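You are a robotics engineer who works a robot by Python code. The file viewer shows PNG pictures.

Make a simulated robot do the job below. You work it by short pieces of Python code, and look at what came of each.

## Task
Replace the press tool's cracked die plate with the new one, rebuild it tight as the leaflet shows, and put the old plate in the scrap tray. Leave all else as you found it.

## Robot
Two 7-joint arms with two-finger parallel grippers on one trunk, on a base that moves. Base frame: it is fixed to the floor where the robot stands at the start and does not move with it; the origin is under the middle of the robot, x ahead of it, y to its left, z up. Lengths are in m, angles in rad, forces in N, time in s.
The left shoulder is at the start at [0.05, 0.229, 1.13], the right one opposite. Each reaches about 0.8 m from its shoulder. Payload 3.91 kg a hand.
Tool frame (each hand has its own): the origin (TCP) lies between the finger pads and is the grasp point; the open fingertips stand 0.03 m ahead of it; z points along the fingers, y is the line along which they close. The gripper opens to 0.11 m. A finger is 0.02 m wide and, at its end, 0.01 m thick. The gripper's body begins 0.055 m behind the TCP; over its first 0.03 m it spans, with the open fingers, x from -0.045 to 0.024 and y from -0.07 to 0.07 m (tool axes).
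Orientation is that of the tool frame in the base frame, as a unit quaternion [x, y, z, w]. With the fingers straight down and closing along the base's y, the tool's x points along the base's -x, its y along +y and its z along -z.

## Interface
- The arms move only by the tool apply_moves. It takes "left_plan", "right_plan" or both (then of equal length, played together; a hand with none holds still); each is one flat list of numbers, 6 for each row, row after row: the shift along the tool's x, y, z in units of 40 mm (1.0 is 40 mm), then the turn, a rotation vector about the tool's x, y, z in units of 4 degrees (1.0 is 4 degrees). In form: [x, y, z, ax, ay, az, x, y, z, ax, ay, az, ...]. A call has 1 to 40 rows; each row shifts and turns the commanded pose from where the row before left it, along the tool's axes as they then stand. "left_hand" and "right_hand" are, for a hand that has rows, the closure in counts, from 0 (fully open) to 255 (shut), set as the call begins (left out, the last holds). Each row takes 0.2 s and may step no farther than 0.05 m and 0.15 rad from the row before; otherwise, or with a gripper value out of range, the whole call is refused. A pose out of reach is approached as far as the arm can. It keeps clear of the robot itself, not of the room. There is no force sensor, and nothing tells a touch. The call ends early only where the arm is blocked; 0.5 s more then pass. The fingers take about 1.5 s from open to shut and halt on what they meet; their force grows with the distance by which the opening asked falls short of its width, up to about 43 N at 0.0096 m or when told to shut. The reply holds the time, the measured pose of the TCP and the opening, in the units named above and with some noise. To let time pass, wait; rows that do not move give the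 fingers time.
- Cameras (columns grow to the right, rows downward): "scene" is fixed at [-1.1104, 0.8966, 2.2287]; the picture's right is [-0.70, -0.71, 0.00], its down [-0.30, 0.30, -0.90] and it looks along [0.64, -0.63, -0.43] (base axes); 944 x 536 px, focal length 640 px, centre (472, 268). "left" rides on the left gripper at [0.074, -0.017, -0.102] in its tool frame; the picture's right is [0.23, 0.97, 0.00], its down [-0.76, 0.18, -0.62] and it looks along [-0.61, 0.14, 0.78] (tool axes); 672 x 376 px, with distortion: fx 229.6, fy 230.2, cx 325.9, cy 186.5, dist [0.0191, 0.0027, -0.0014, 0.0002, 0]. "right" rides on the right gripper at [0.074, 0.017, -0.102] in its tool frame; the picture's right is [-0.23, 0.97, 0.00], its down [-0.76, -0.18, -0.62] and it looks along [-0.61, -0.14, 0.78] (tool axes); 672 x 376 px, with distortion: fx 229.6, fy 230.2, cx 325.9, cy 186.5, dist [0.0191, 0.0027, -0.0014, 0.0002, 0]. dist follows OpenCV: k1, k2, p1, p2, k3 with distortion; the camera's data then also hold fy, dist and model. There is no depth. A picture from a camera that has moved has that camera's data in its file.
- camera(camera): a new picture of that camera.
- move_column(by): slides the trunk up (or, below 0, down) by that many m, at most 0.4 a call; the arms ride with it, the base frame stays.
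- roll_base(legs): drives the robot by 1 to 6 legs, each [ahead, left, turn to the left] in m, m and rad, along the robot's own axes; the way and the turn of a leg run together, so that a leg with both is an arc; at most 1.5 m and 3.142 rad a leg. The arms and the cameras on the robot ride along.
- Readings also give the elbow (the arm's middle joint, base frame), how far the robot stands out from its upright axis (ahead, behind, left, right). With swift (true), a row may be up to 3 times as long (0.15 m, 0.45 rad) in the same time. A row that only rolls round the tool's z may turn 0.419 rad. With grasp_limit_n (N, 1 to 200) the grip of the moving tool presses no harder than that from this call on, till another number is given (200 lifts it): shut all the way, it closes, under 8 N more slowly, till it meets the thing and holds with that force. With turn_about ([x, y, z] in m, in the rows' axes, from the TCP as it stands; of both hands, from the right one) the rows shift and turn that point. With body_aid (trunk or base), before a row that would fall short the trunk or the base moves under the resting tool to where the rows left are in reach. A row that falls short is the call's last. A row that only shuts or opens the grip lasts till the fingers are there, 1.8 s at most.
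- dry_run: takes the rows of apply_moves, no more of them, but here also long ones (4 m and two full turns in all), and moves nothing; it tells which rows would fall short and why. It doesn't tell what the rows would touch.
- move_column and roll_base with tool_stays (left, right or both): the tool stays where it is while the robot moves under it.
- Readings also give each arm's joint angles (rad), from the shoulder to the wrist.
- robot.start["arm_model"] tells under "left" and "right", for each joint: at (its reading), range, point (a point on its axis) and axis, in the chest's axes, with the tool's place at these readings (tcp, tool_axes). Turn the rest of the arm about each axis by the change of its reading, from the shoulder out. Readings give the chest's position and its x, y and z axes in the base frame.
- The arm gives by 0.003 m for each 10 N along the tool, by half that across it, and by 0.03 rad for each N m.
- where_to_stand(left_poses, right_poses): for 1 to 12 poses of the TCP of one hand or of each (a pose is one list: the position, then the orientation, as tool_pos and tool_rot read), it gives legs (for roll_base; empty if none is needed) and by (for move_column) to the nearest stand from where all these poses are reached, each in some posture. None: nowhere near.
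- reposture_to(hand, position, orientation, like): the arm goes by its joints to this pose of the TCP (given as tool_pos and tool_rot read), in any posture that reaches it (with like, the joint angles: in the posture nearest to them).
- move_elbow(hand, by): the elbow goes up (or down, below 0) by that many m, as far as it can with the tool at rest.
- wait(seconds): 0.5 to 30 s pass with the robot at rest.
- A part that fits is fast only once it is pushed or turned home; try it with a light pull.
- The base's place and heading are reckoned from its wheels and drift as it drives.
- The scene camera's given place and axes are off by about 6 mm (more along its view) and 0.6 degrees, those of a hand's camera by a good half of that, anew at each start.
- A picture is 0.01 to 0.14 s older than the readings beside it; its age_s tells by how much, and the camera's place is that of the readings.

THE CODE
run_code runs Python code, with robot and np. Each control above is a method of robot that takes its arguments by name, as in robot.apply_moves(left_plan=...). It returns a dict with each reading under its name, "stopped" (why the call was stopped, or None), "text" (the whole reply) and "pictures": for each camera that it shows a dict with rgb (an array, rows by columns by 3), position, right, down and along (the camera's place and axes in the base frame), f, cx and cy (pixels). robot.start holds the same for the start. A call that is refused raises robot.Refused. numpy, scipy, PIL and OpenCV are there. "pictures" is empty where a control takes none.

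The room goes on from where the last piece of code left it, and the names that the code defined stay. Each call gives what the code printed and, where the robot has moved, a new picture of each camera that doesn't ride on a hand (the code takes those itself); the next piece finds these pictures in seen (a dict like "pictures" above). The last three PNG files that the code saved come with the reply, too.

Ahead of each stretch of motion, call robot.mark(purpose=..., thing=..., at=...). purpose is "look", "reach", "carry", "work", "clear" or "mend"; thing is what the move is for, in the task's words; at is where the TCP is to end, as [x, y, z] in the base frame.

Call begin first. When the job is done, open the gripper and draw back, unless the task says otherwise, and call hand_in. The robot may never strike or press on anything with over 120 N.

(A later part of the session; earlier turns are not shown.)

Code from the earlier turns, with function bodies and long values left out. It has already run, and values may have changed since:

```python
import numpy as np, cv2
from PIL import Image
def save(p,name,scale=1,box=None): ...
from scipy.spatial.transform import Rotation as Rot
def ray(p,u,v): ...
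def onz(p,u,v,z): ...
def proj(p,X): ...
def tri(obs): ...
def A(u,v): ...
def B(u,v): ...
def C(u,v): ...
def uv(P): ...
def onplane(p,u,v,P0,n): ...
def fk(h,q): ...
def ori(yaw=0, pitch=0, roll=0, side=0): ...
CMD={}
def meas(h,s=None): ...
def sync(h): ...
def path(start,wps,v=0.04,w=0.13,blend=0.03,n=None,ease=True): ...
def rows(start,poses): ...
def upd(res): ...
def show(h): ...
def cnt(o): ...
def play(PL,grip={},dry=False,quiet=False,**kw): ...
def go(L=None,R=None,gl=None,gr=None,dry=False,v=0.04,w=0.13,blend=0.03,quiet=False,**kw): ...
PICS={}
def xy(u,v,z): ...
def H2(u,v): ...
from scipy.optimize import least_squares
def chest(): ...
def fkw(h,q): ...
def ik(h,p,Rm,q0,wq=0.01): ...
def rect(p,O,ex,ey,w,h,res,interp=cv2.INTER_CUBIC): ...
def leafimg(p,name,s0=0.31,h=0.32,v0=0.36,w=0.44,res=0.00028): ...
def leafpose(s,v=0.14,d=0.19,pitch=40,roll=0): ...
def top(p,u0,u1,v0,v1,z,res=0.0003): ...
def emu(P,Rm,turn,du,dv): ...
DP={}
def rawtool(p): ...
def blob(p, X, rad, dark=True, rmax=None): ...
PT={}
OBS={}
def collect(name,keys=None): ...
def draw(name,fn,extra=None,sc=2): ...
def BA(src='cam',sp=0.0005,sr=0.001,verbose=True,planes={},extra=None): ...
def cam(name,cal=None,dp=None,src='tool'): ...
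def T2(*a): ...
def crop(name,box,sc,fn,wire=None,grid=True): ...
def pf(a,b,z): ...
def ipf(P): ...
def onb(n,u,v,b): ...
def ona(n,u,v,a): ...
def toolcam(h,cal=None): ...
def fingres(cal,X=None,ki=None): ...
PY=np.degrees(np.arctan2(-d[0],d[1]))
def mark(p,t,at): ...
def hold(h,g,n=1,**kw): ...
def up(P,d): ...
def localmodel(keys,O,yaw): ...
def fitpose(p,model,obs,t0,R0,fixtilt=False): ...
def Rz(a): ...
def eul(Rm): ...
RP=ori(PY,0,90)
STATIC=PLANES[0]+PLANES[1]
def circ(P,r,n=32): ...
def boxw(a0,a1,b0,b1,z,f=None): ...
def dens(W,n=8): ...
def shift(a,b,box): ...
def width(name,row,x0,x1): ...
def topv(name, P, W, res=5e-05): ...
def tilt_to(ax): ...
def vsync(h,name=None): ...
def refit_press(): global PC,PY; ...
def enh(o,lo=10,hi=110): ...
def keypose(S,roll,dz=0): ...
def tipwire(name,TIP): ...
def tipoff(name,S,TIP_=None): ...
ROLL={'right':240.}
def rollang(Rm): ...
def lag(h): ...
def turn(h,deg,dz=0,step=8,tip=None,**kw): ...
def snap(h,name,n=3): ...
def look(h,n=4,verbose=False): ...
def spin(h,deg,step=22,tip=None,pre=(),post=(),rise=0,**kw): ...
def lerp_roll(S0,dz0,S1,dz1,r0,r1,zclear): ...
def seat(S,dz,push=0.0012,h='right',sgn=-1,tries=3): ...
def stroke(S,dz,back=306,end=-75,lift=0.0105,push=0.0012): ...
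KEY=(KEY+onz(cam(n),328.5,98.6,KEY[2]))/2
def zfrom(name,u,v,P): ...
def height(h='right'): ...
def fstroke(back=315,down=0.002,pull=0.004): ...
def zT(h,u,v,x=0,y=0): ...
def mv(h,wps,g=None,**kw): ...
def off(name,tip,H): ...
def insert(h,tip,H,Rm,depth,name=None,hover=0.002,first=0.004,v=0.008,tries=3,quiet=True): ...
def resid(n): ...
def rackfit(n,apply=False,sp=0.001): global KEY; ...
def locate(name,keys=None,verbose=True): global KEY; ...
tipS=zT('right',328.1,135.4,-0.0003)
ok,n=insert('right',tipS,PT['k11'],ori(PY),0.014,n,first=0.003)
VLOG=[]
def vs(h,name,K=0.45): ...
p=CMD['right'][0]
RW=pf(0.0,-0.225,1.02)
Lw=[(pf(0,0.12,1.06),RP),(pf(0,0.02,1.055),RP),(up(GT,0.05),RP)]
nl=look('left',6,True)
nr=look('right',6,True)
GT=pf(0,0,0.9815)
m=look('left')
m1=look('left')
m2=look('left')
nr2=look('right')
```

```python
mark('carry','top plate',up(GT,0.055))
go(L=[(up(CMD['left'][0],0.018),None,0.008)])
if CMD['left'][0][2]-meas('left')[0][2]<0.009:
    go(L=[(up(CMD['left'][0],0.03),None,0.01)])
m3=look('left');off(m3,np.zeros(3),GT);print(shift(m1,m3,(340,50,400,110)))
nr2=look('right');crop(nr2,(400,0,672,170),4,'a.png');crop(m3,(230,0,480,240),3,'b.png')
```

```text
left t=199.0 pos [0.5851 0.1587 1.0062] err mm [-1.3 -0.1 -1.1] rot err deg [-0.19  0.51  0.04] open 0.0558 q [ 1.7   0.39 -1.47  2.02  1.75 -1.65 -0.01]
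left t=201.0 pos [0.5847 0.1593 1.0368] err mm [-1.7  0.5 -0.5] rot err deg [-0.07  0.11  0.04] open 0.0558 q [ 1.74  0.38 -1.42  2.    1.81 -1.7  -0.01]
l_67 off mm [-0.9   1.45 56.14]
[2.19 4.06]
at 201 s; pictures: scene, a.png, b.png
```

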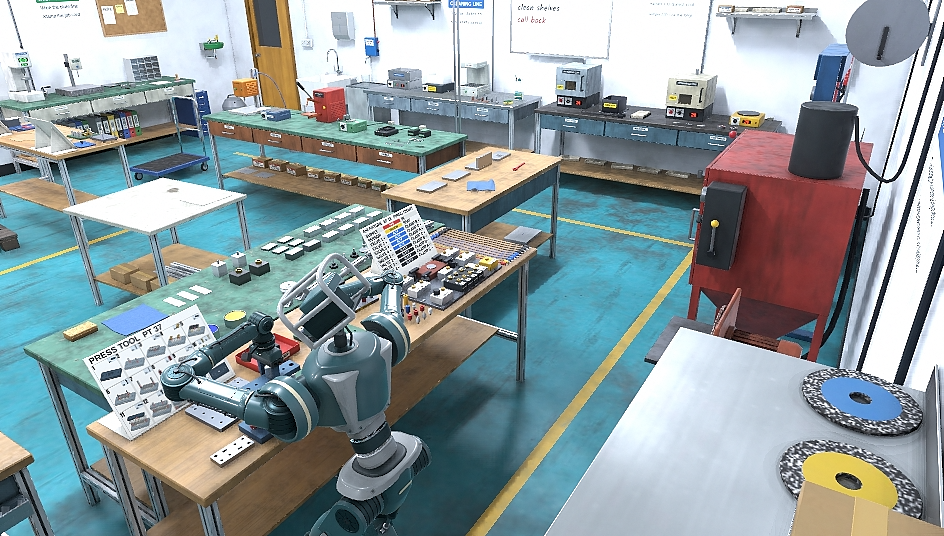

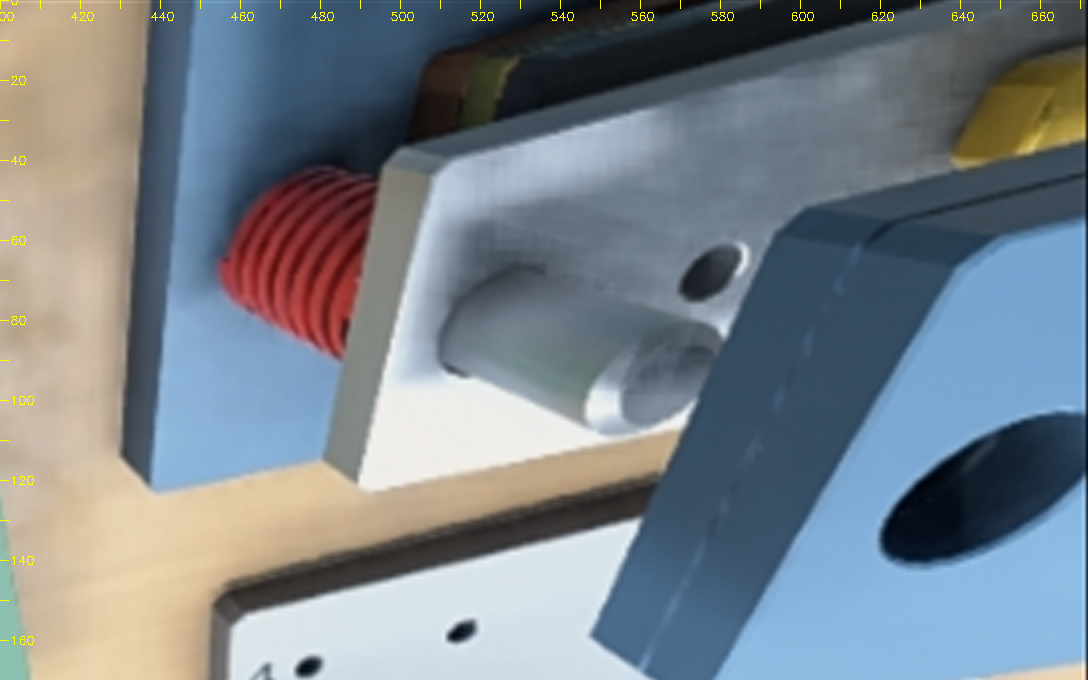

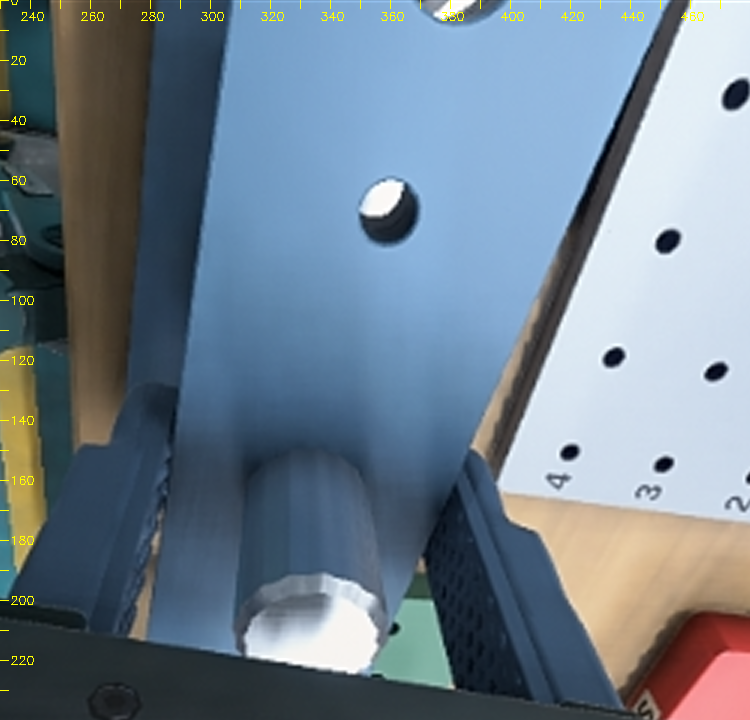

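```python
def holeT(name,u,v,zt,rad):
    # a hole of a held part, in the tool frame
    p=toolcam(PICS[name]['cam']);p['rgb']=PICS[name]['rgb'];X=onz(p,u,v,zt);b=blob(p,X,rad)
    return None if b is None else onz(p,*b[0],zt)
Image.fromarray(np.hstack([crop(x,(335,45,385,95),8,None) for x in (m1,m3)]+[crop(x,(305,180,365,230),8,None) for x in (m1,m3)])).save('b.png')
vs('left',m3)
TPP=xy(0.80,0.278,0.8812)
Lw=[(pf(0.03,0.12,1.045),RP),(up(TPP,0.09),RP),(up(TPP,0.012),RP,0.03),(up(TPP,-0.0008),RP,0.008)]
go(L=Lw,dry=True)
mark('carry','top plate',TPP)
go(L=Lw,v=0.035,blend=0.05)
m4=look('left',4,True);off(m4,np.zeros(3),TPP)
crop(m4,(150,0,560,240),2.5,'a.png')
```

```text
14 rows: every row is in reach
left t=204.1 pos [0.7121 0.4557 0.8787] err mm [-1.7 -0.1 -1.7] rot err deg [0.   0.   0.03] open 0.0558 q [ 1.38  0.8  -1.5   1.41  1.45 -1.48 -1.04]
no holes seen in l_69
l_69 off mm [-1.69  0.14 -2.5 ]
at 204 s; pictures: scene, b.png, a.png
```

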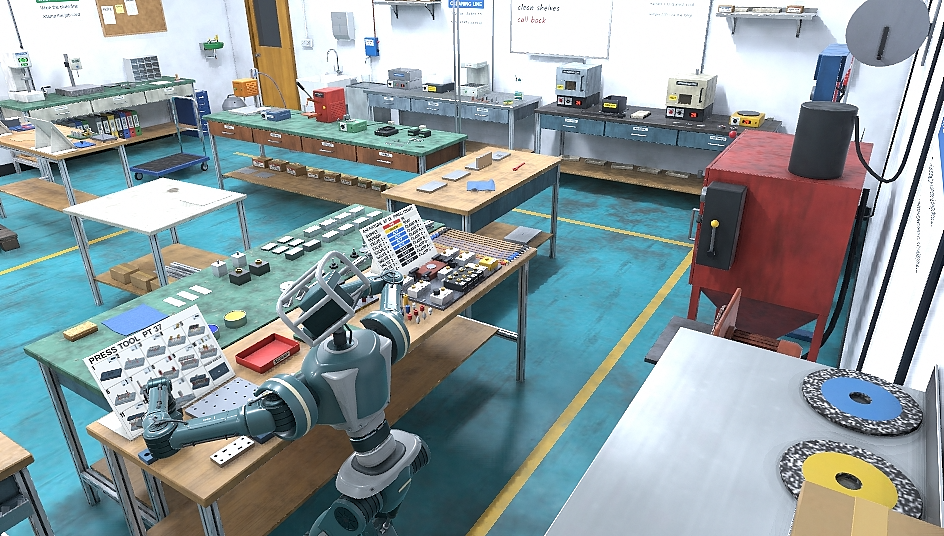

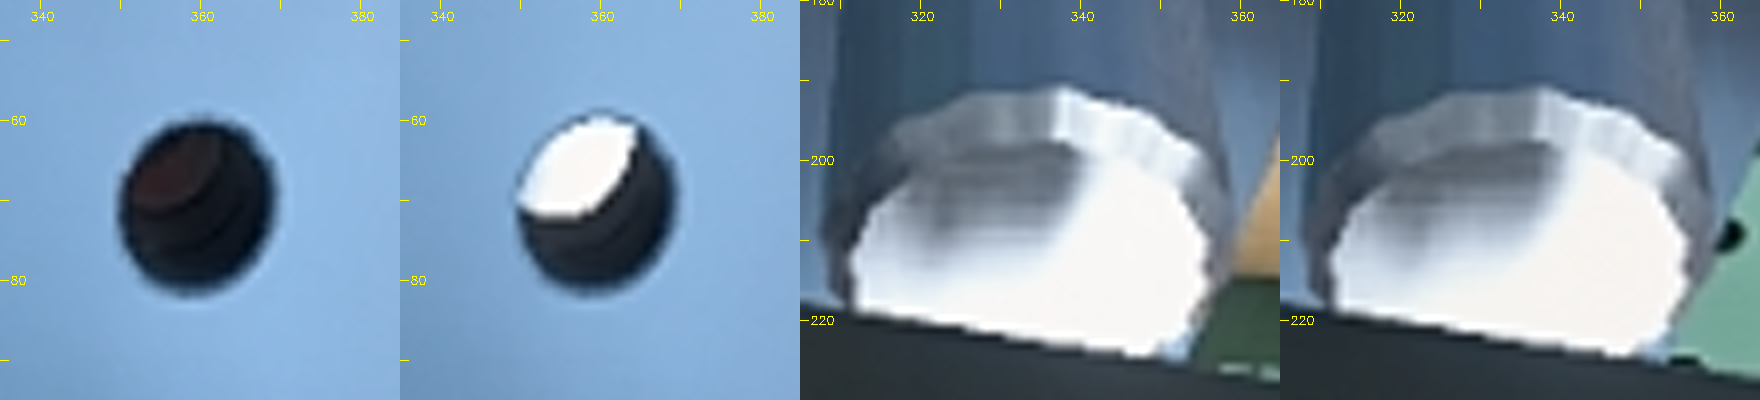

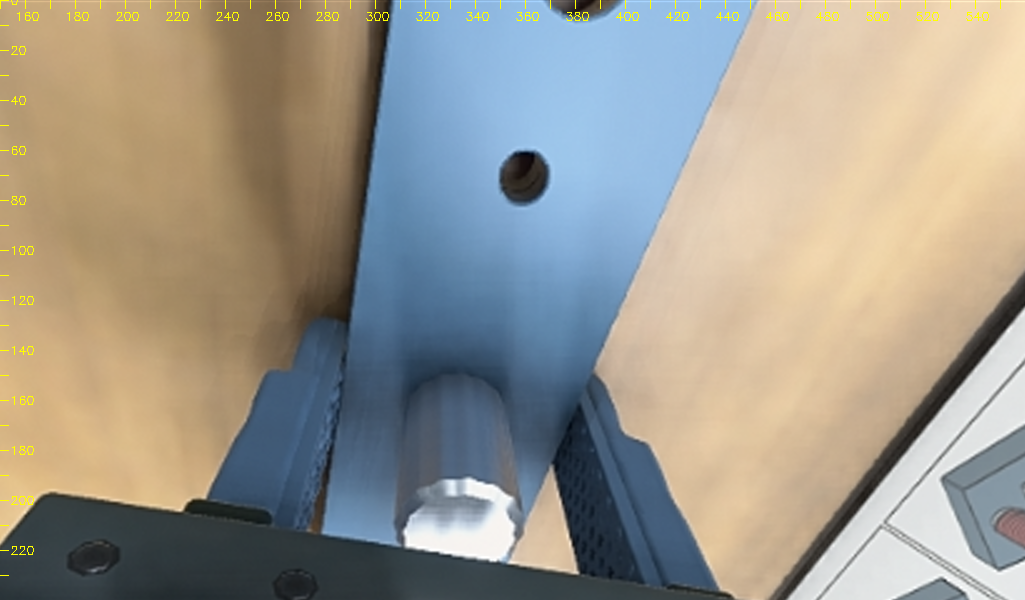

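```python
mark('clear','top plate',up(TPP,0.08))
hold('left',cnt(0.078),quiet=True)
m5=look('left');TPPARK=(meas('left'),CMD['left'],m5)
GH=pf(0,0,0.965)
Lw=[(up(TPP,0.075),RP),(pf(0.06,0.17,1.045),RP),(pf(0,0.025,1.04),RP)]
mark('reach','punch holder',GH)
go(L=Lw,blend=0.05)
nl=look('left',8,True);crop(nl,(250,0,450,230),5,'a.png',[circ(pf(0,.086,.984),.006),circ(pf(0,.054,.948),.004),circ(pf(0,-.054,.948),.004)])
def tilted(roll,t):
    # t>0 leans the hand's top toward +b
    return ori(PY,0,roll,side=-t)
for nm,P,Rm,via in [('spacerR',pf(0,-0.043,0.915),tilted(-90,12),-45),('spacerL',pf(0,0.043,0.915),tilted(90,-12),45),('new',xy(0.60,0.2,0.88),tilted(90,-10),45)]:
    print(nm,(-Rm[:,2]).round(2),ipf(pf(0,0,0)+Rm[:,0]).round(2));go(R=[(up(P,0.13),ori(PY,0,via)),(up(P,0.11),Rm),(P,Rm)],dry=True)
```

```text
no holes seen in l_70
left t=208.1 pos [0.5802 0.1833 1.0421] err mm [-1.8  0.2  2.1] rot err deg [-0.16 -0.01 -0.13] open 0.0778 q [ 1.7   0.45 -1.35  2.03  1.8  -1.76 -0.04]
l_71 rack/grey 1 18 dp [ 1.75  1.27 -0.26] [0.01 0.01 0.06] rack [-0.21 -0.12] rms 0.05 
spacerR [-0.03  0.21  0.98] [-0.   -0.98  0.21]
17 rows: right hand would fall short: row 7, 8, 9, 10, 11, 12, 13, 14, 15, 16, 17 (row 7: the arm would meet the other arm; short by 0.003 m and 0.017 rad; the last pose is in reach with the trunk moved by 0.05 m; with body_aid the robot looks for a place from which the rows are in reach)
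spacerL [ 0.03 -0.21  0.98] [-0.    0.98  0.21]
17 rows: right hand would fall short: row 6, 7, 8 (row 6: the arm would meet the other arm; short by 0.036 m and 0.105 rad; the last pose is in reach with the trunk moved by 0.05 m; with body_aid the robot looks for a place from which the rows are in reach)
new [ 0.03 -0.17  0.98] [-0.    0.98  0.17]
21 rows: right hand would fall short: row 6, 7, 8, 9, 10, 11, 12 (row 6: the arm would meet the other arm; short by 0.029 m and 0.052 rad; the last pose is in reach with the trunk moved by 0.1 m; with body_aid the robot looks for a place from which the rows are in reach)
at 208 s; pictures: scene, a.png
```

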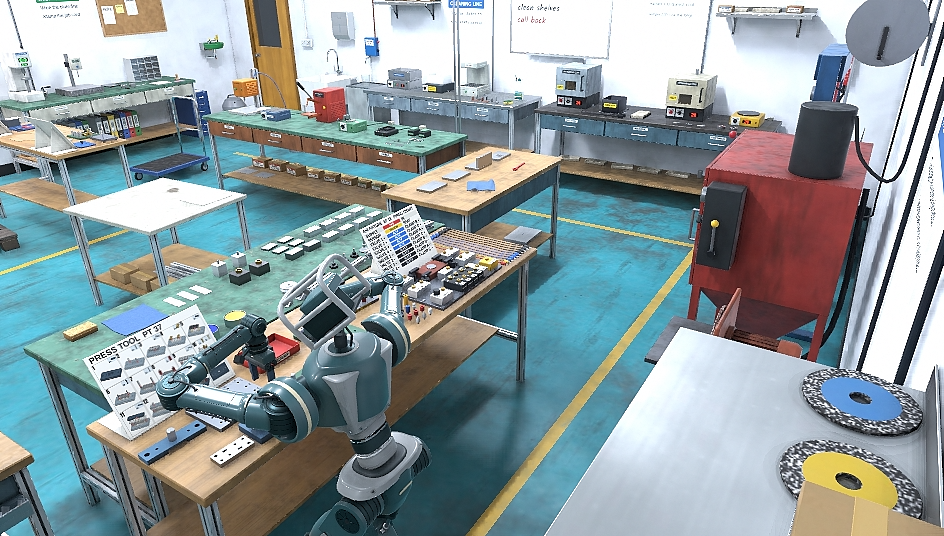

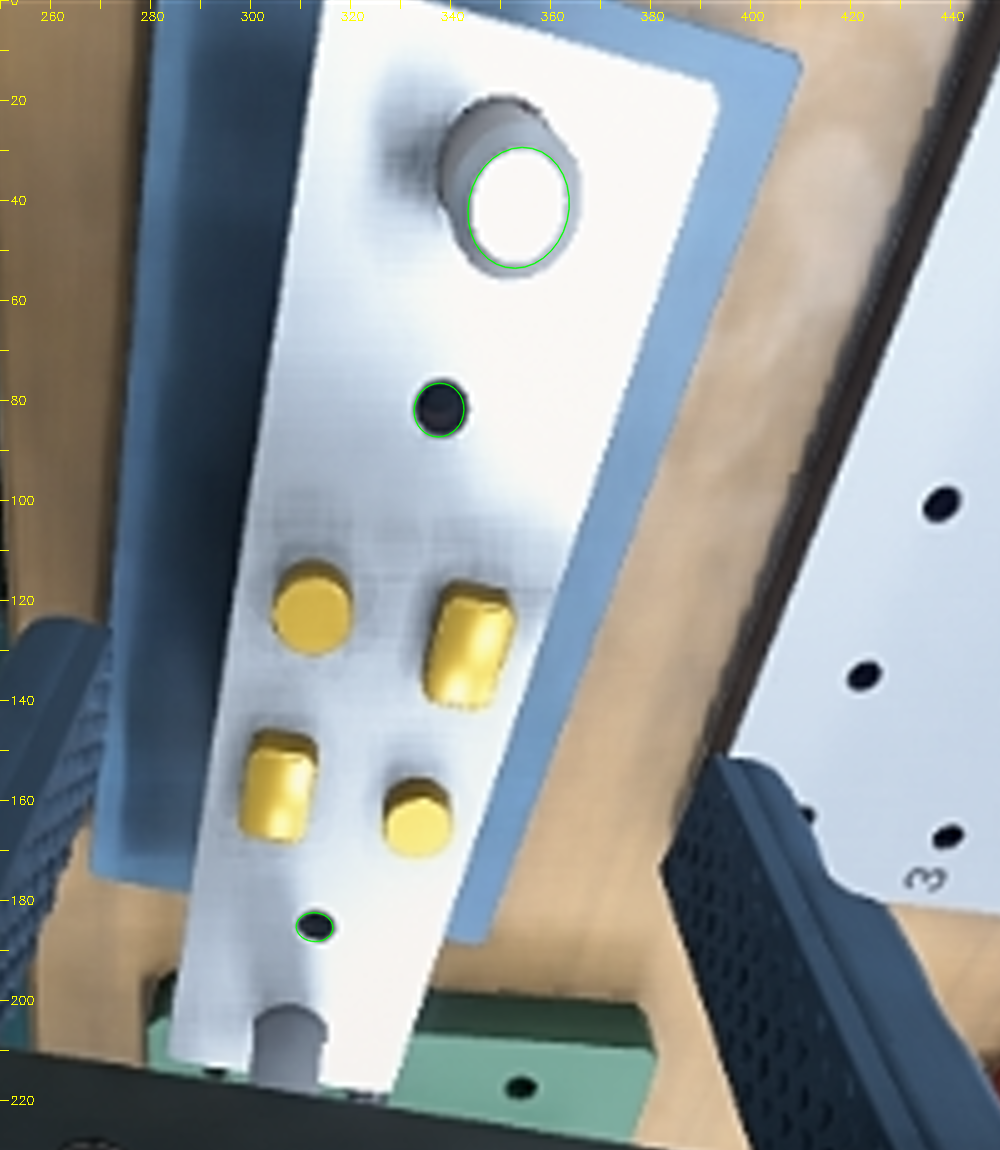

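```python
vs('left',nl,0.7)
GH=pf(0,0,0.9615)
go(L=[(up(GH,0.05),RP,0.03),(up(GH,0.015),RP,0.02),(GH,RP,0.012)],quiet=True,blend=0.02)
m=look('left');off(m,np.zeros(3),GH);vs('left',m)
hold('left',255)
h1=look('left',8);off(h1,np.zeros(3),GH);HG=(cam(h1)['T'],CMD['left'],h1)
mark('work','punch holder',up(GH,0.008))
for dz in (0.007,0.003):
    go(L=[(up(CMD['left'][0],dz),None,0.004)],v=0.004)
    h2=look('left');d=off(h2,np.zeros(3),GH)
    if d[2]>1.5: break
nr2=look('right');crop(nr2,(440,0,672,150),4,'a.png')
```

```text
l_72 off mm [-0.69 -0.86 -0.84]
left t=210.9 pos [0.5858 0.1575 0.9603] err mm [ 0.  -0.5 -0.8] rot err deg [ 0.14  0.12 -0.11] open 0.0559 q [ 1.58  0.38 -1.5   2.04  1.61 -1.63  0.01]
l_73 off mm [-0.07 -0.78 -1.1 ]
left t=212.0 pos [0.5854 0.1573 0.9625] err mm [-0.4 -0.7 -5.6] rot err deg [ 0.05  0.19 -0.11] open 0.0559 q [ 1.58  0.38 -1.5   2.04  1.61 -1.64  0.01]
l_74 off mm [-0.28 -0.3   0.53]
left t=212.5 pos [0.5856 0.1574 0.9656] err mm [-0.2 -0.6 -5.5] rot err deg [ 0.05  0.19 -0.11] open 0.0559 q [ 1.58  0.38 -1.49  2.04  1.62 -1.64  0.01]
l_75 off mm [-0.48 -0.33  3.94]
at 213 s; pictures: scene, a.png
```

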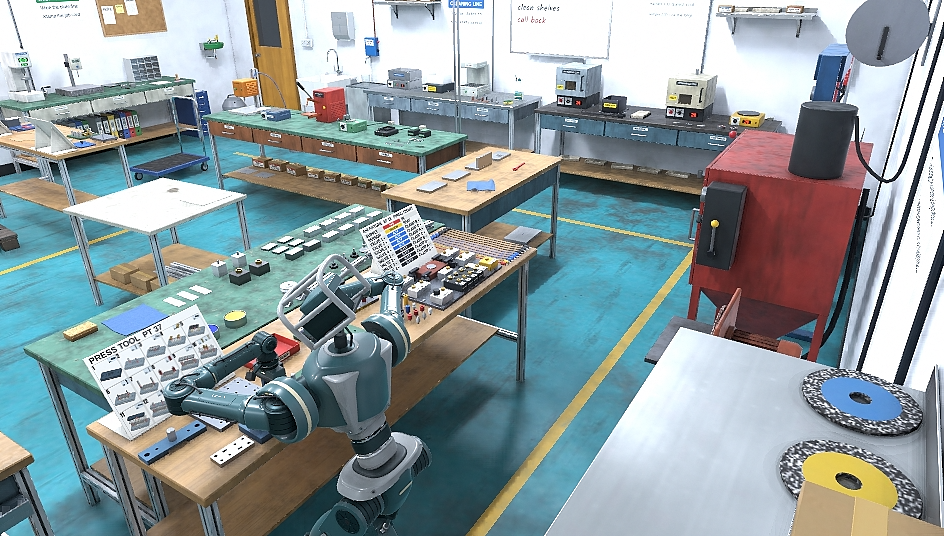

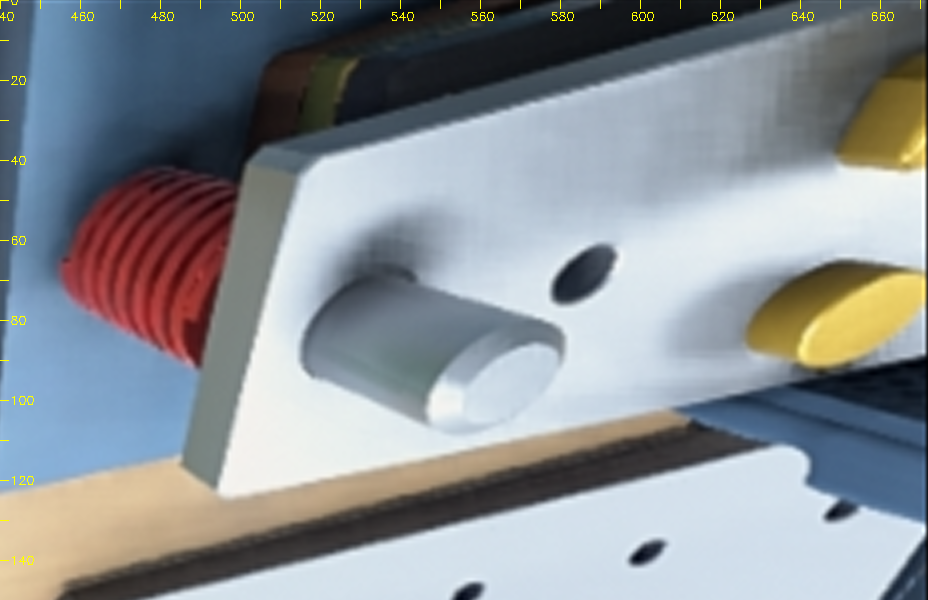

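```python
mark('carry','punch holder',up(GH,0.11))
go(L=[(up(CMD['left'][0],0.018),None,0.008)],quiet=True);h3=look('left');off(h3,np.zeros(3),GH)
if CMD['left'][0][2]-meas('left')[0][2]<0.009:
    go(L=[(up(CMD['left'][0],0.035),None,0.01),(up(CMD['left'][0],0.082),None,0.02)])
h4=look('left',8);off(h4,np.zeros(3),GH)
nr2=look('right',8);crop(nr2,(400,0,672,220),4,'a.png');Image.fromarray(np.hstack([crop(x,(270,0,450,230),3.5,None) for x in (h1,h4)])).save('b.png')
```

```text
l_77 off mm [ 0.17 -0.36 26.32]
left t=215.6 pos [0.5865 0.1569 1.0689] err mm [ 0.7 -1.1 -2.2] rot err deg [-0.03  0.1  -0.11] open 0.0559 q [ 1.81  0.36 -1.38  1.94  1.89 -1.74 -0.02]
l_78 off mm [  0.72  -0.42 108.47]
at 216 s; pictures: scene, a.png, b.png
```

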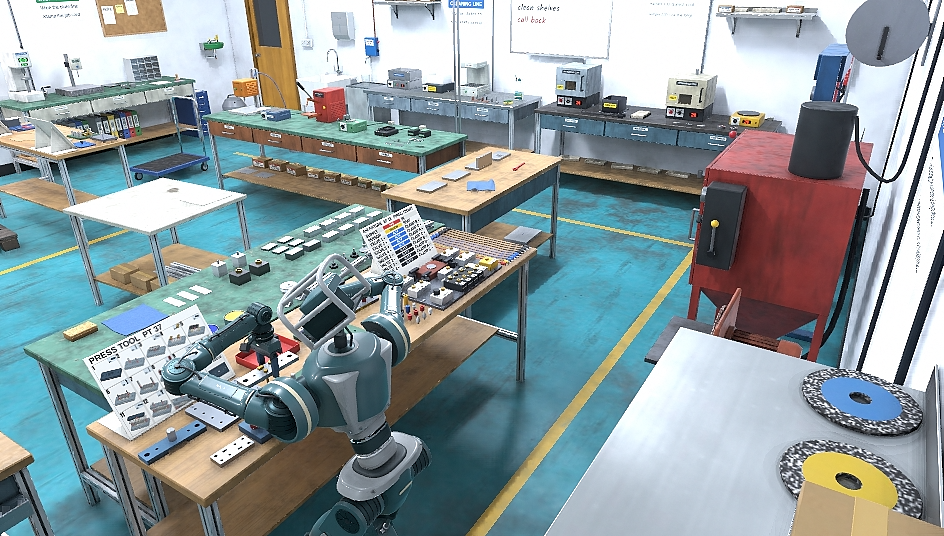

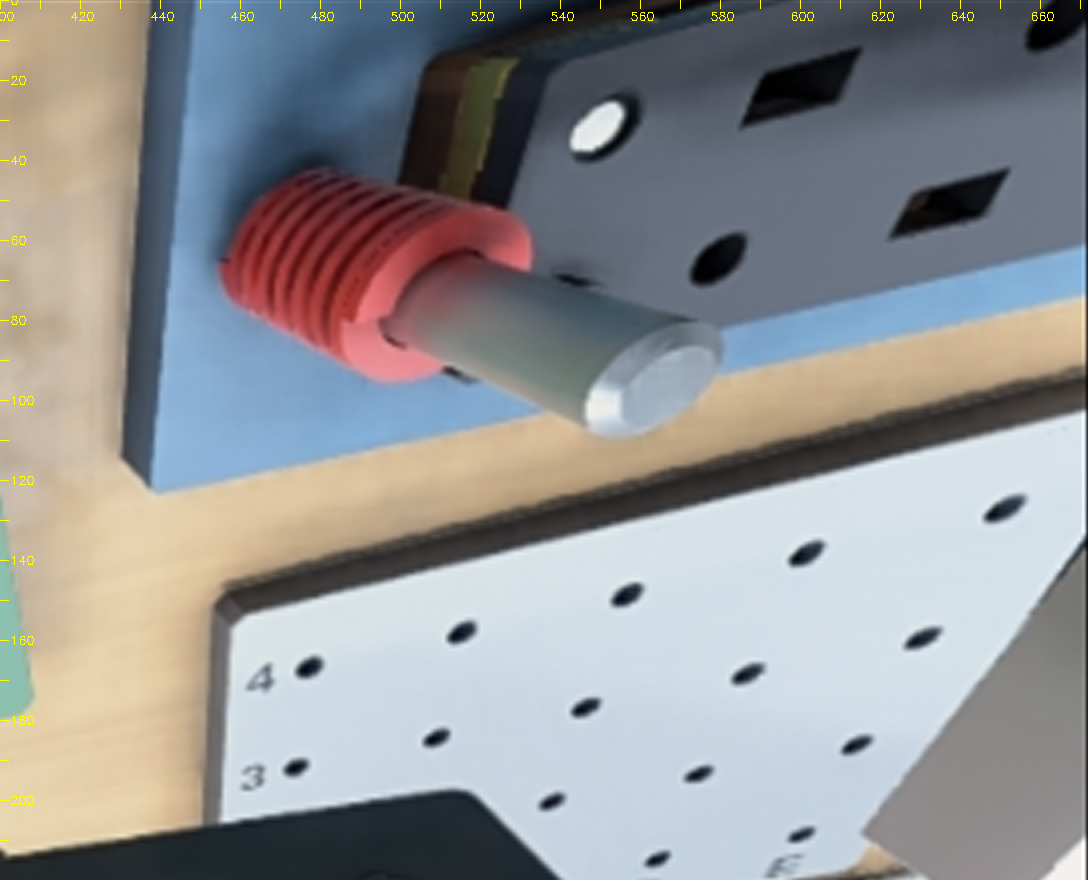

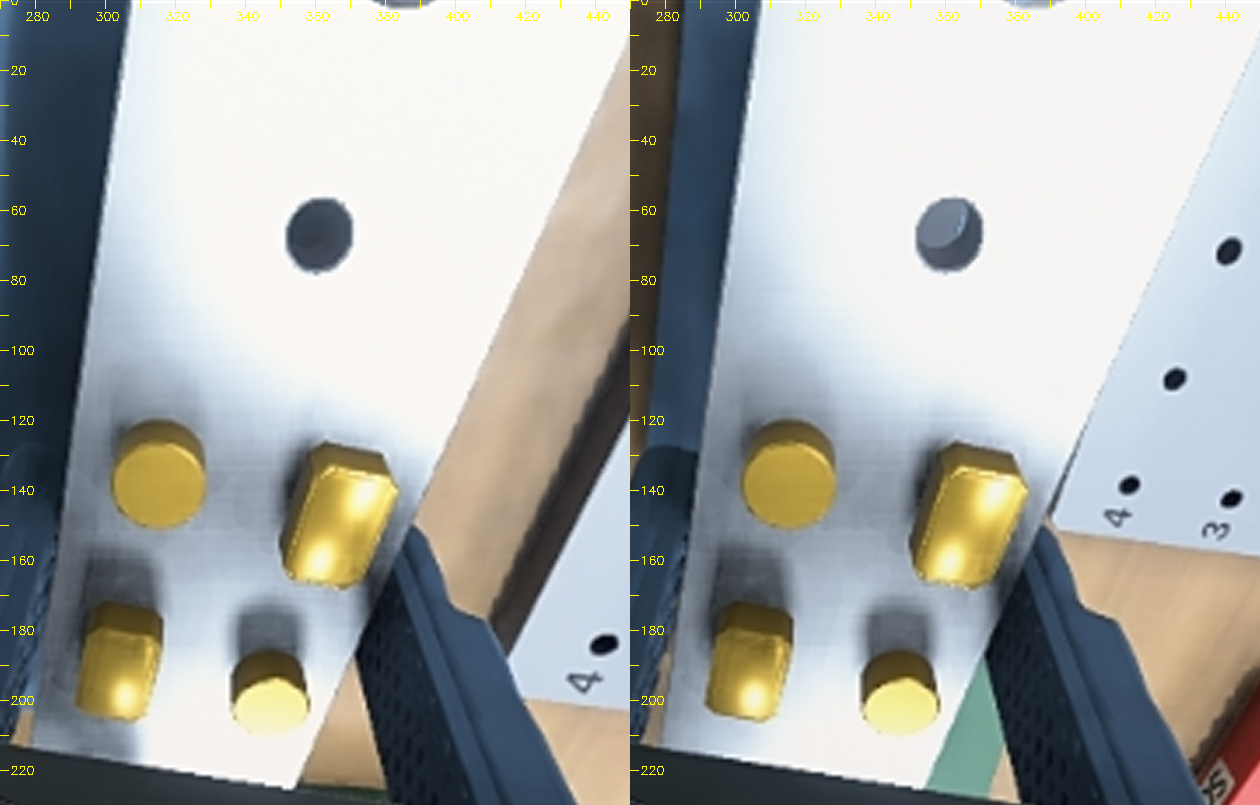

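```python
PICS['strip0']=PICS[nr2];DP['strip0']=DP[nr2]
HW=xy(0.76,0.35,1.01)
Lw=[(xy(0.66,0.16,1.07),RP),(xy(0.74,0.31,1.05),RP),(HW,RP)]
Rw=[(xy(0.645,-0.27,1.055),ori(13)),(np.array([KEY[0],KEY[1],1.04]),ori(16.5))]
go(L=Lw,R=Rw,dry=True)
mark('reach','hex key',up(KEY,0.115))
go(L=Lw,R=Rw,gr=cnt(0.04),v=0.03,blend=0.06)
n=look('right',8,True);crop(n,(270,60,390,200),5,'a.png')
for nm,P,Rm,via in [('spacerR',pf(0,-0.043,0.915),tilted(-90,12),-45),('spacerL',pf(0,0.043,0.915),tilted(90,-12),45),('new',xy(0.60,0.2,0.88),tilted(90,-10),45)]:
    print(nm,end=' ');go(R=[(up(P,0.13),ori(PY,0,via)),(up(P,0.11),Rm),(P,Rm)],dry=True)
```

```text
11 rows: every row is in reach
left t=219.5 pos [0.6562 0.5165 1.0069] err mm [-2.  -0.1 -3.1] rot err deg [ 0.06  0.25 -0.13] open 0.0559 q [ 1.63  1.03 -1.44  1.54  1.6  -1.76 -1.14]
right t=219.5 pos [ 0.7507 -0.1527  1.0401] err mm [0.7 1.  0.1] rot err deg [-0.03  0.23  0.18] open 0.0399 q [ 1.75  1.12 -1.46  1.85 -1.41  1.81 -2.44]
r_80 rack/grey 5 12 dp [-0.08  0.79  1.08] [ 0.06 -0.   -0.13] rack [0.12 0.04] rms 0.07 
spacerR 18 rows: every row is in reach
spacerL 20 rows: every row is in reach
new 24 rows: every row is in reach
at 219 s; pictures: scene, a.png
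```

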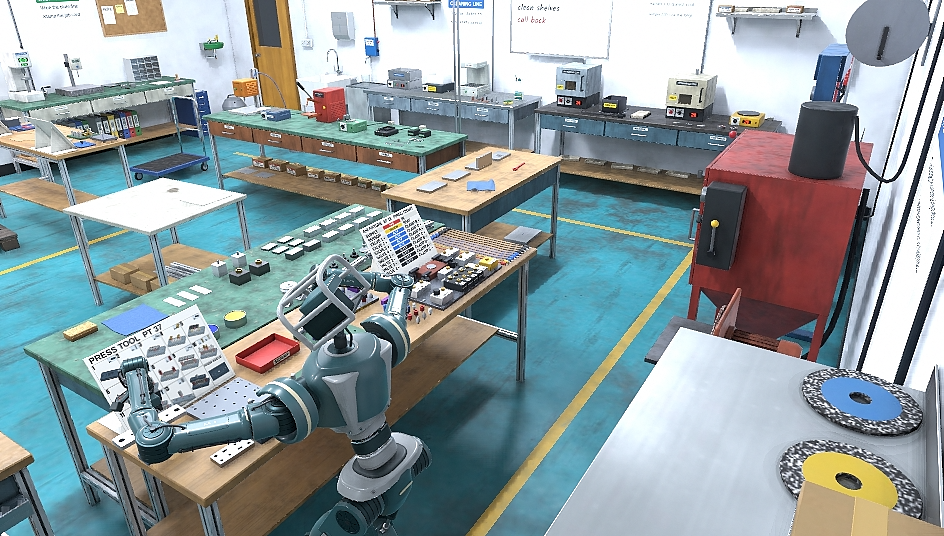

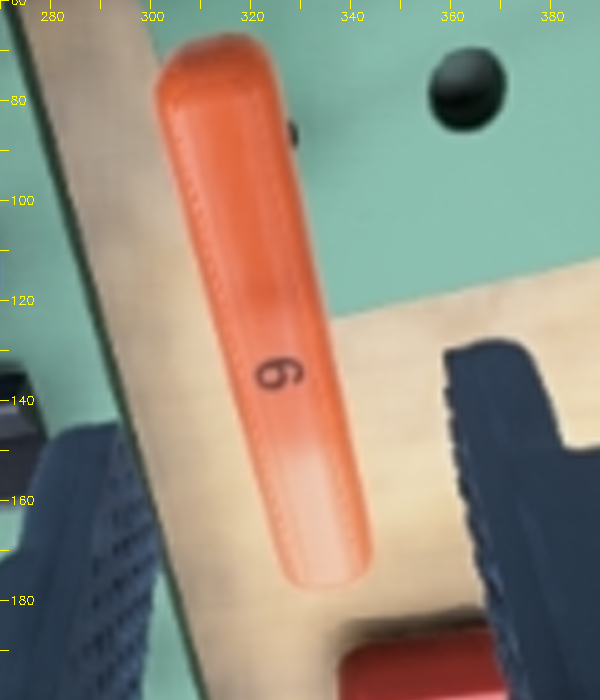

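```python
lab=zT('right',330.5,183,-0.0015);print('label in tool',lab,'key length',0.139-lab[2])
for z in (0.986,0.988,0.990):
    X=onz(cam(n),325.8,134.8,z);X0=onz(cam('r6'),327.3,143,z);print(z,(ipf(X)-ipf(KEY))*1000)
a=onz(cam(n),313,73,0.988);b=onz(cam(n),335.5,177,0.988);d=b-a;print(np.degrees(np.arctan2(d[1],d[0])))
p=cam('strip0')
for z in (0.899,0.901,0.903): print(z,ipf(onz(p,579.7,64.7,z)),ipf(onz(p,600.5,21.7,z)),ipf(onz(p,637.3,51,z)),ipf(onz(p,551,31.5,z)))
print([ipf(onb_) for onb_ in [onplane(p,*U,pf(0,-0.061,0),pf(0,1,0)-pf(0,0,0)) for U in ((504,25),(517.5,22),(527,22),(537,22))]])
```

```text
label in tool [-0.0016  0.0005 -0.0018] key length 0.1407885717207671
0.986 [  1.5691  -0.1417 115.3156]
0.988 [  0.6117  -0.0485 117.3156]
0.99 [ -0.3457   0.0446 119.3156]
15.188634004442912
0.899 [ 0.0184 -0.0088  0.899 ] [-0.011  -0.0076  0.899 ] [0.0184 0.0302 0.899 ] [-0.0133 -0.0408  0.899 ]
0.901 [ 0.0175 -0.0106  0.901 ] [-0.0115 -0.0094  0.901 ] [0.0175 0.028  0.901 ] [-0.0139 -0.0423  0.901 ]
0.903 [ 0.0167 -0.0124  0.903 ] [-0.0121 -0.0112  0.903 ] [0.0167 0.0259 0.903 ] [-0.0144 -0.0438  0.903 ]
[array([-0.0211, -0.061 ,  0.8719]), array([-0.0241, -0.061 ,  0.8885]), array([-0.0246, -0.061 ,  0.8994]), array([-0.0251, -0.061 ,  0.9098])]
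at 219 s; pictures: none, as the robot has not moved
```

```python
vs('right',n,0.7)
RK=ori(15.8);GK=np.array([KEY[0],KEY[1],0.9878])-RK@np.array([-0.001,0,0])
go(R=[(up(GK,0.025),RK,0.02),(GK,RK,0.012)],gr=cnt(0.03),quiet=True)
m=look('right');off(m,np.zeros(3),GK);vs('right',m)
hold('right',255,quiet=True)
k1=look('right');tp,Rt=cam(k1)['T'];print('hole in tool',Rt.T@(KEY-tp))
S2R=pf(0.016,-0.049,0.9165);S2L=pf(-0.016,0.049,0.9165)
mark('carry','hex key',up(S2R,0.145))
p=CMD['right'][0]
go(R=[(up(p,0.03),None,0.01)],quiet=True)
k2=look('right',16)
Rw=[(up(p,0.06),ori(PY,0,0)),(xy(0.67,-0.24,1.12),ori(PY,0,70)),(pf(0.02,-0.12,1.15),ori(PY,0,150)),(pf(0.016,-0.055,1.15),ori(PY,0,225)),keypose(S2R,240,0.02)]
go(R=Rw,w=0.3,v=0.035,swift=True,blend=0.03);ROLL['right']=240
n=look('right',16,True)
Image.fromarray(np.hstack([crop(k1,(290,85,350,200),6,None),crop(k2,(290,85,350,200),6,None),crop(k2,(316,85,340,108),30,None)[:690]])).save('a.png');crop(n,(230,20,400,180),6,'b.png')
```

```text
r_81 off mm [-0.39  0.15 -0.3 ]
hole in tool [-0.0017  0.0008  0.1165]
right t=226.8 pos [0.6109 0.1111 1.074 ] err mm [ 0.5 -0.2 -1.5] rot err deg [0.2  0.16 0.22] open 0.0153 q [ 2.38  0.3  -1.99  1.91 -0.85  1.25  2.44]
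r_84 rack/grey 0 19 dp [ 0.43 -1.63  0.05] [-0.13 -0.01  0.  ] rack [0. 0.] rms 0.05
at 227 s; pictures: scene, a.png, b.png
```

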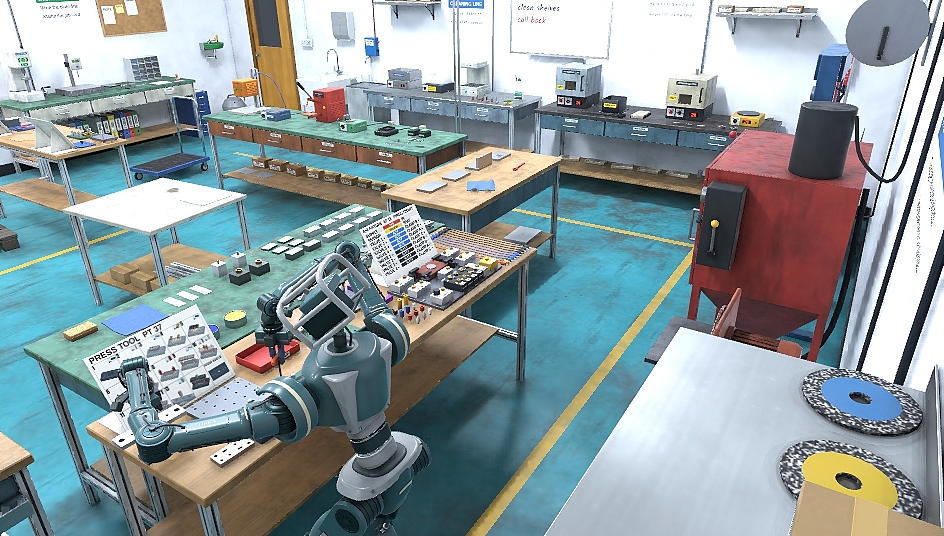

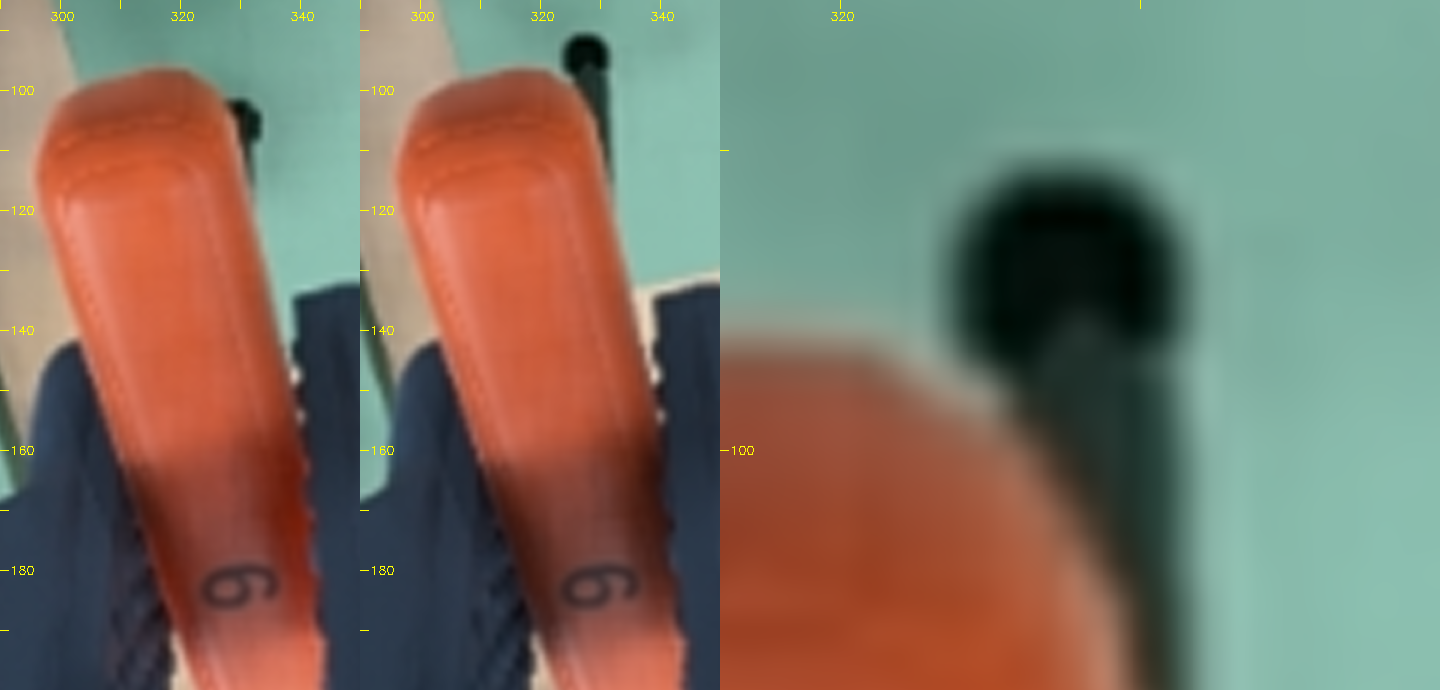

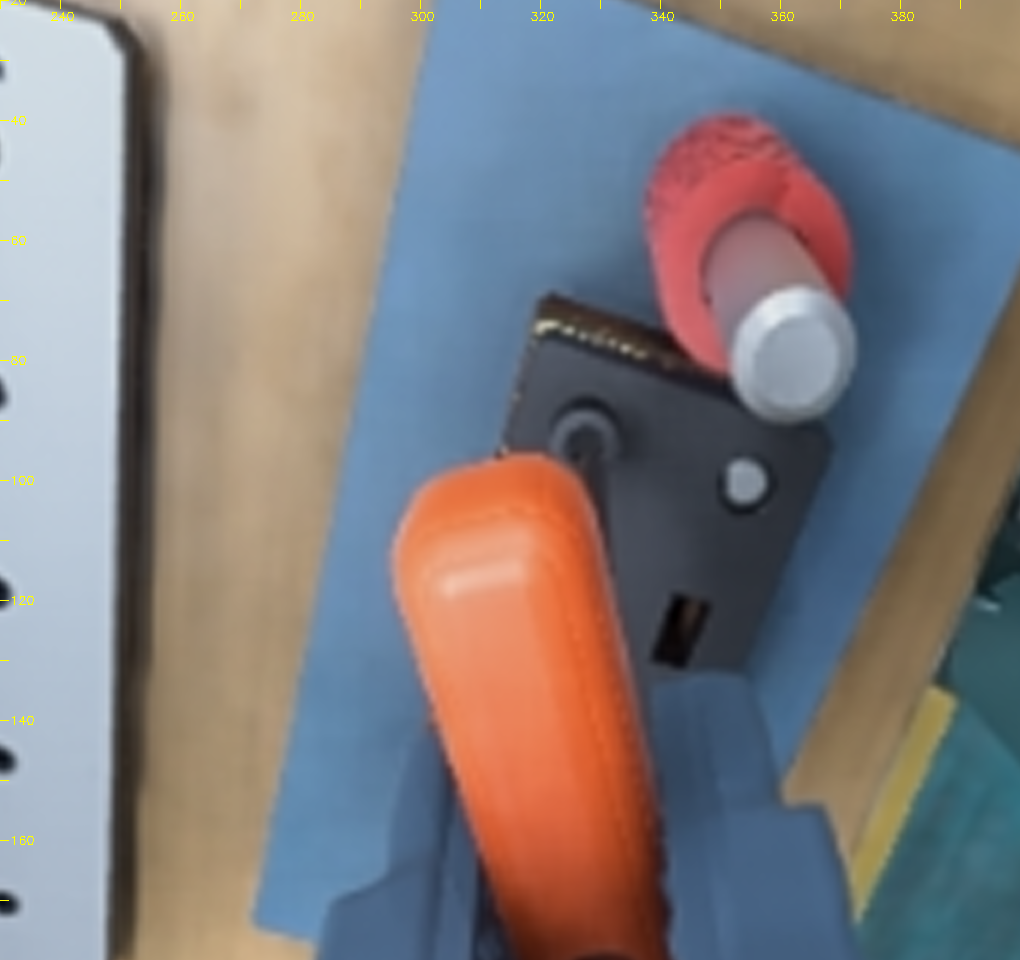

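```python
c=onz(toolcam('right'),328.0,95.4,0.139);print('corner',c)
print('dowel top',ipf(tri([(cam(n),354,100.5),(cam('strip0'),549.5,32.5)])[0]))
print('rect',ipf(tri([(cam(n),343.6,125),(cam('strip0'),600.5,21.7)])[0]))
print('corner',ipf(tri([(cam(n),369,93),(cam('strip0'),540,14)])[0]))
for z in (0.914,0.917,0.92): print(z,ipf(onz(cam(n),327.6,93.3,z)))
TIP=np.array([c[0]-0.00346,c[1],0.139])
Image.fromarray(np.hstack([enh(crop(n,(316,83,340,107),20,None),10,140),enh(crop(n,(316,83,340,107),20,None,[circ(S2R,.0065),tipwire(n,TIP)]),10,140),crop(k2,(316,83,340,107),20,None,[tipwire(k2,TIP)])])).save('a.png')
```

```text
corner [0.0009 0.0005 0.139 ]
dowel top [-0.0156 -0.0491  0.909 ]
rect [-0.0142 -0.0189  0.9112]
corner [-0.029  -0.0611  0.9094]
0.914 [ 0.0158 -0.0491  0.914 ]
0.917 [ 0.0161 -0.0499  0.917 ]
0.92 [ 0.0164 -0.0508  0.92  ]
at 227 s; pictures: a.png
```

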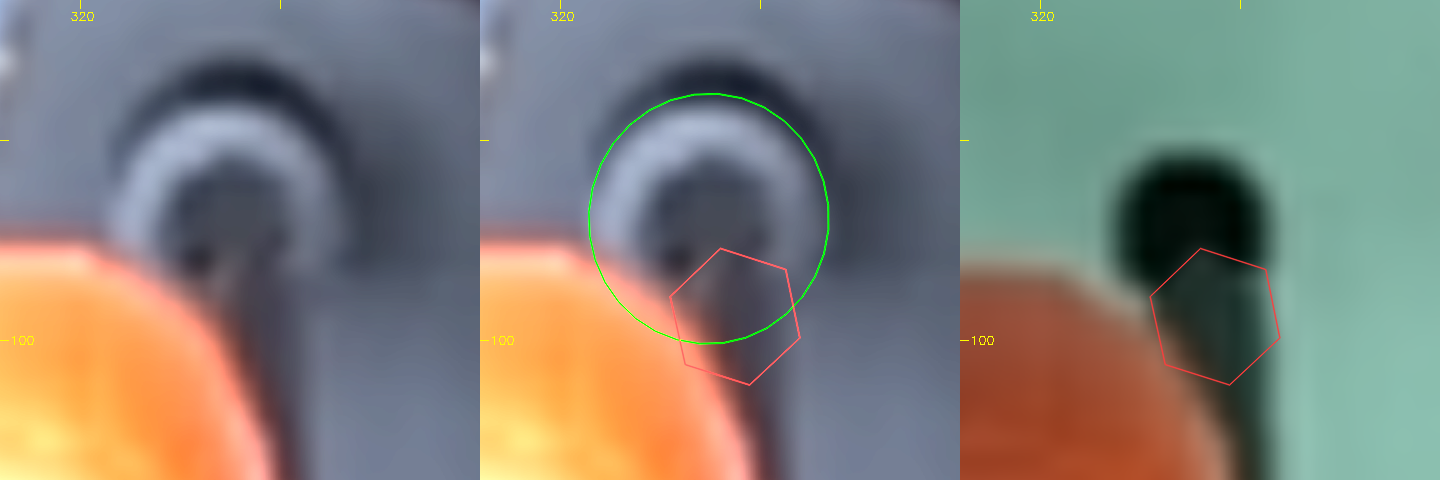

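```python
TIP=np.array([-0.0021,0.0003,0.139]);S2R=pf(0.016,-0.0491,0.9173)
def tipoff(name,S,pr=False):
    tp,Rt=cam(name)['T'];d=(ipf(tp+Rt@TIP)-ipf(S))*1000
    if pr: print(name,'tip off mm',d.round(2))
    return d
def seat(S,dz,push=0.0015,h='right',sgn=-1,tries=3,K=0.45):
    n=look(h);d0=tipoff(n,S);vs(h,n,K)
    go(R=[keypose(S,ROLL[h],dz+0.007)+(0.005,),keypose(S,ROLL[h],dz-push)+(0.004,)],blend=0,quiet=True)
    d=tipoff(look(h),S);s='hover %s seated %s'%(d0.round(1),d.round(1))
    for i in range(tries):
        if d[2]<dz*1000+2.2: break
        p,Rm=CMD[h];o_=pf(-d[0]/1000,-d[1]/1000,0)-pf(0,0,0);c=p+Rm@TIP+o_*0.7
        o=[(up(c,z)-Rm@Rz(sgn*a)@TIP,Rm@Rz(sgn*a)) for a,z in ((5,0.003),(10,0.002),(16,0.001),(20,0))]
        play({h:o},quiet=True);ROLL[h]+=sgn*20;d=tipoff(look(h),S);s+=' retry %s'%d.round(1)
    print(s,end=' ');return d
def stroke(S,dz,back=306,end=-75,lift=0.0105,K=0.45):
    if back: spin('right',back,pre=(lift*0.6,lift*0.4))
    d=seat(S,dz,K=K)
    if d[2]>dz*1000+2.2: print('NOT SEATED');return None
    r=spin('right',end-ROLL['right'],step=20)
    d=tipoff(look('right'),S);print('-> end',d.round(2),'lag %.1f'%lag('right'));return None if r.get('stopped') else d
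mark('work','stripper screw (right)',keypose(S2R,240,-0.005)[0])
vs('right',n,0.6)
go(R=[keypose(S2R,240,0.004)+(0.01,)],quiet=True)
d=stroke(S2R,-0.0048,back=0)
for i in range(5):
    if d is None: break
    d=stroke(S2R,d[2]/1000)
```

```text
hover [-1.1 -0.7  4.9] seated [-0.3  0.4 -5.3] -> end [-0.83  0.77 -4.7 ] lag -0.0
hover [-0.1 -0.3  5.6] seated [-0.7 -0.1 -5.5] -> end [-1.05  0.72 -4.88] lag 0.0
hover [0.6 0.1 3.5] seated [-0.7 -0.1 -4.3] -> end [-0.91  0.62 -3.59] lag 0.3
hover [-0.7 -0.2  4.3] seated [-0.5 -0.1 -2.8] -> end [-0.86  0.51 -2.88] lag 0.0
hover [ 0.1 -0.1  5.5] seated [-0.6 -0.  -2.2] -> end [-0.79  0.67 -2.  ] lag 0.2
hover [ 0.9 -0.7  5.5] seated [-0.5 -0.2 -1.2] -> end [-0.63  0.59 -0.78] lag 0.4
at 276 s; pictures: scene
```

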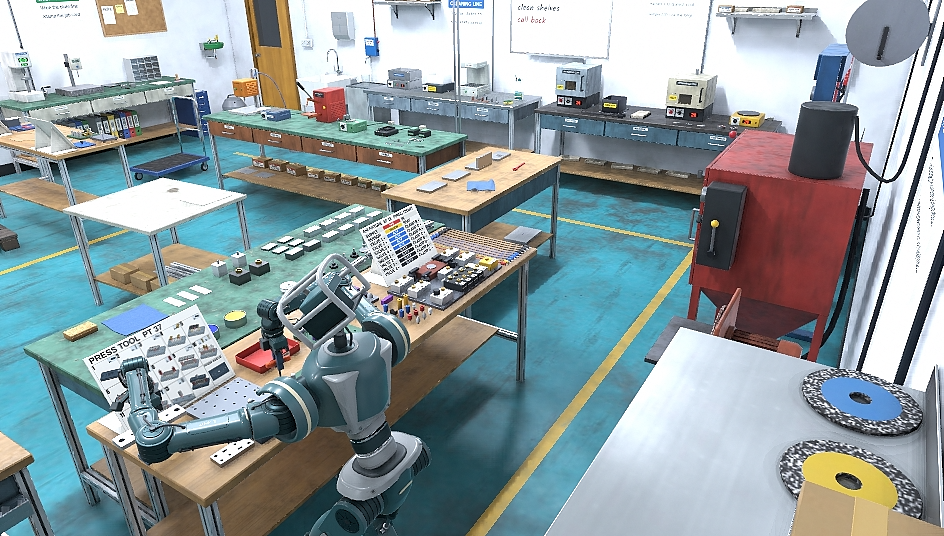

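```python
S2R=S2R+pf(-0.0006,0.0002,0)-pf(0,0,0)
d=stroke(S2R,d[2]/1000)
```

```text
hover [0.2 0.  7.6] seated [ 0.3 -0.5 -0.2] -> end [-0.61  0.33 -0.62] lag 0.7
at 284 s; pictures: scene
```

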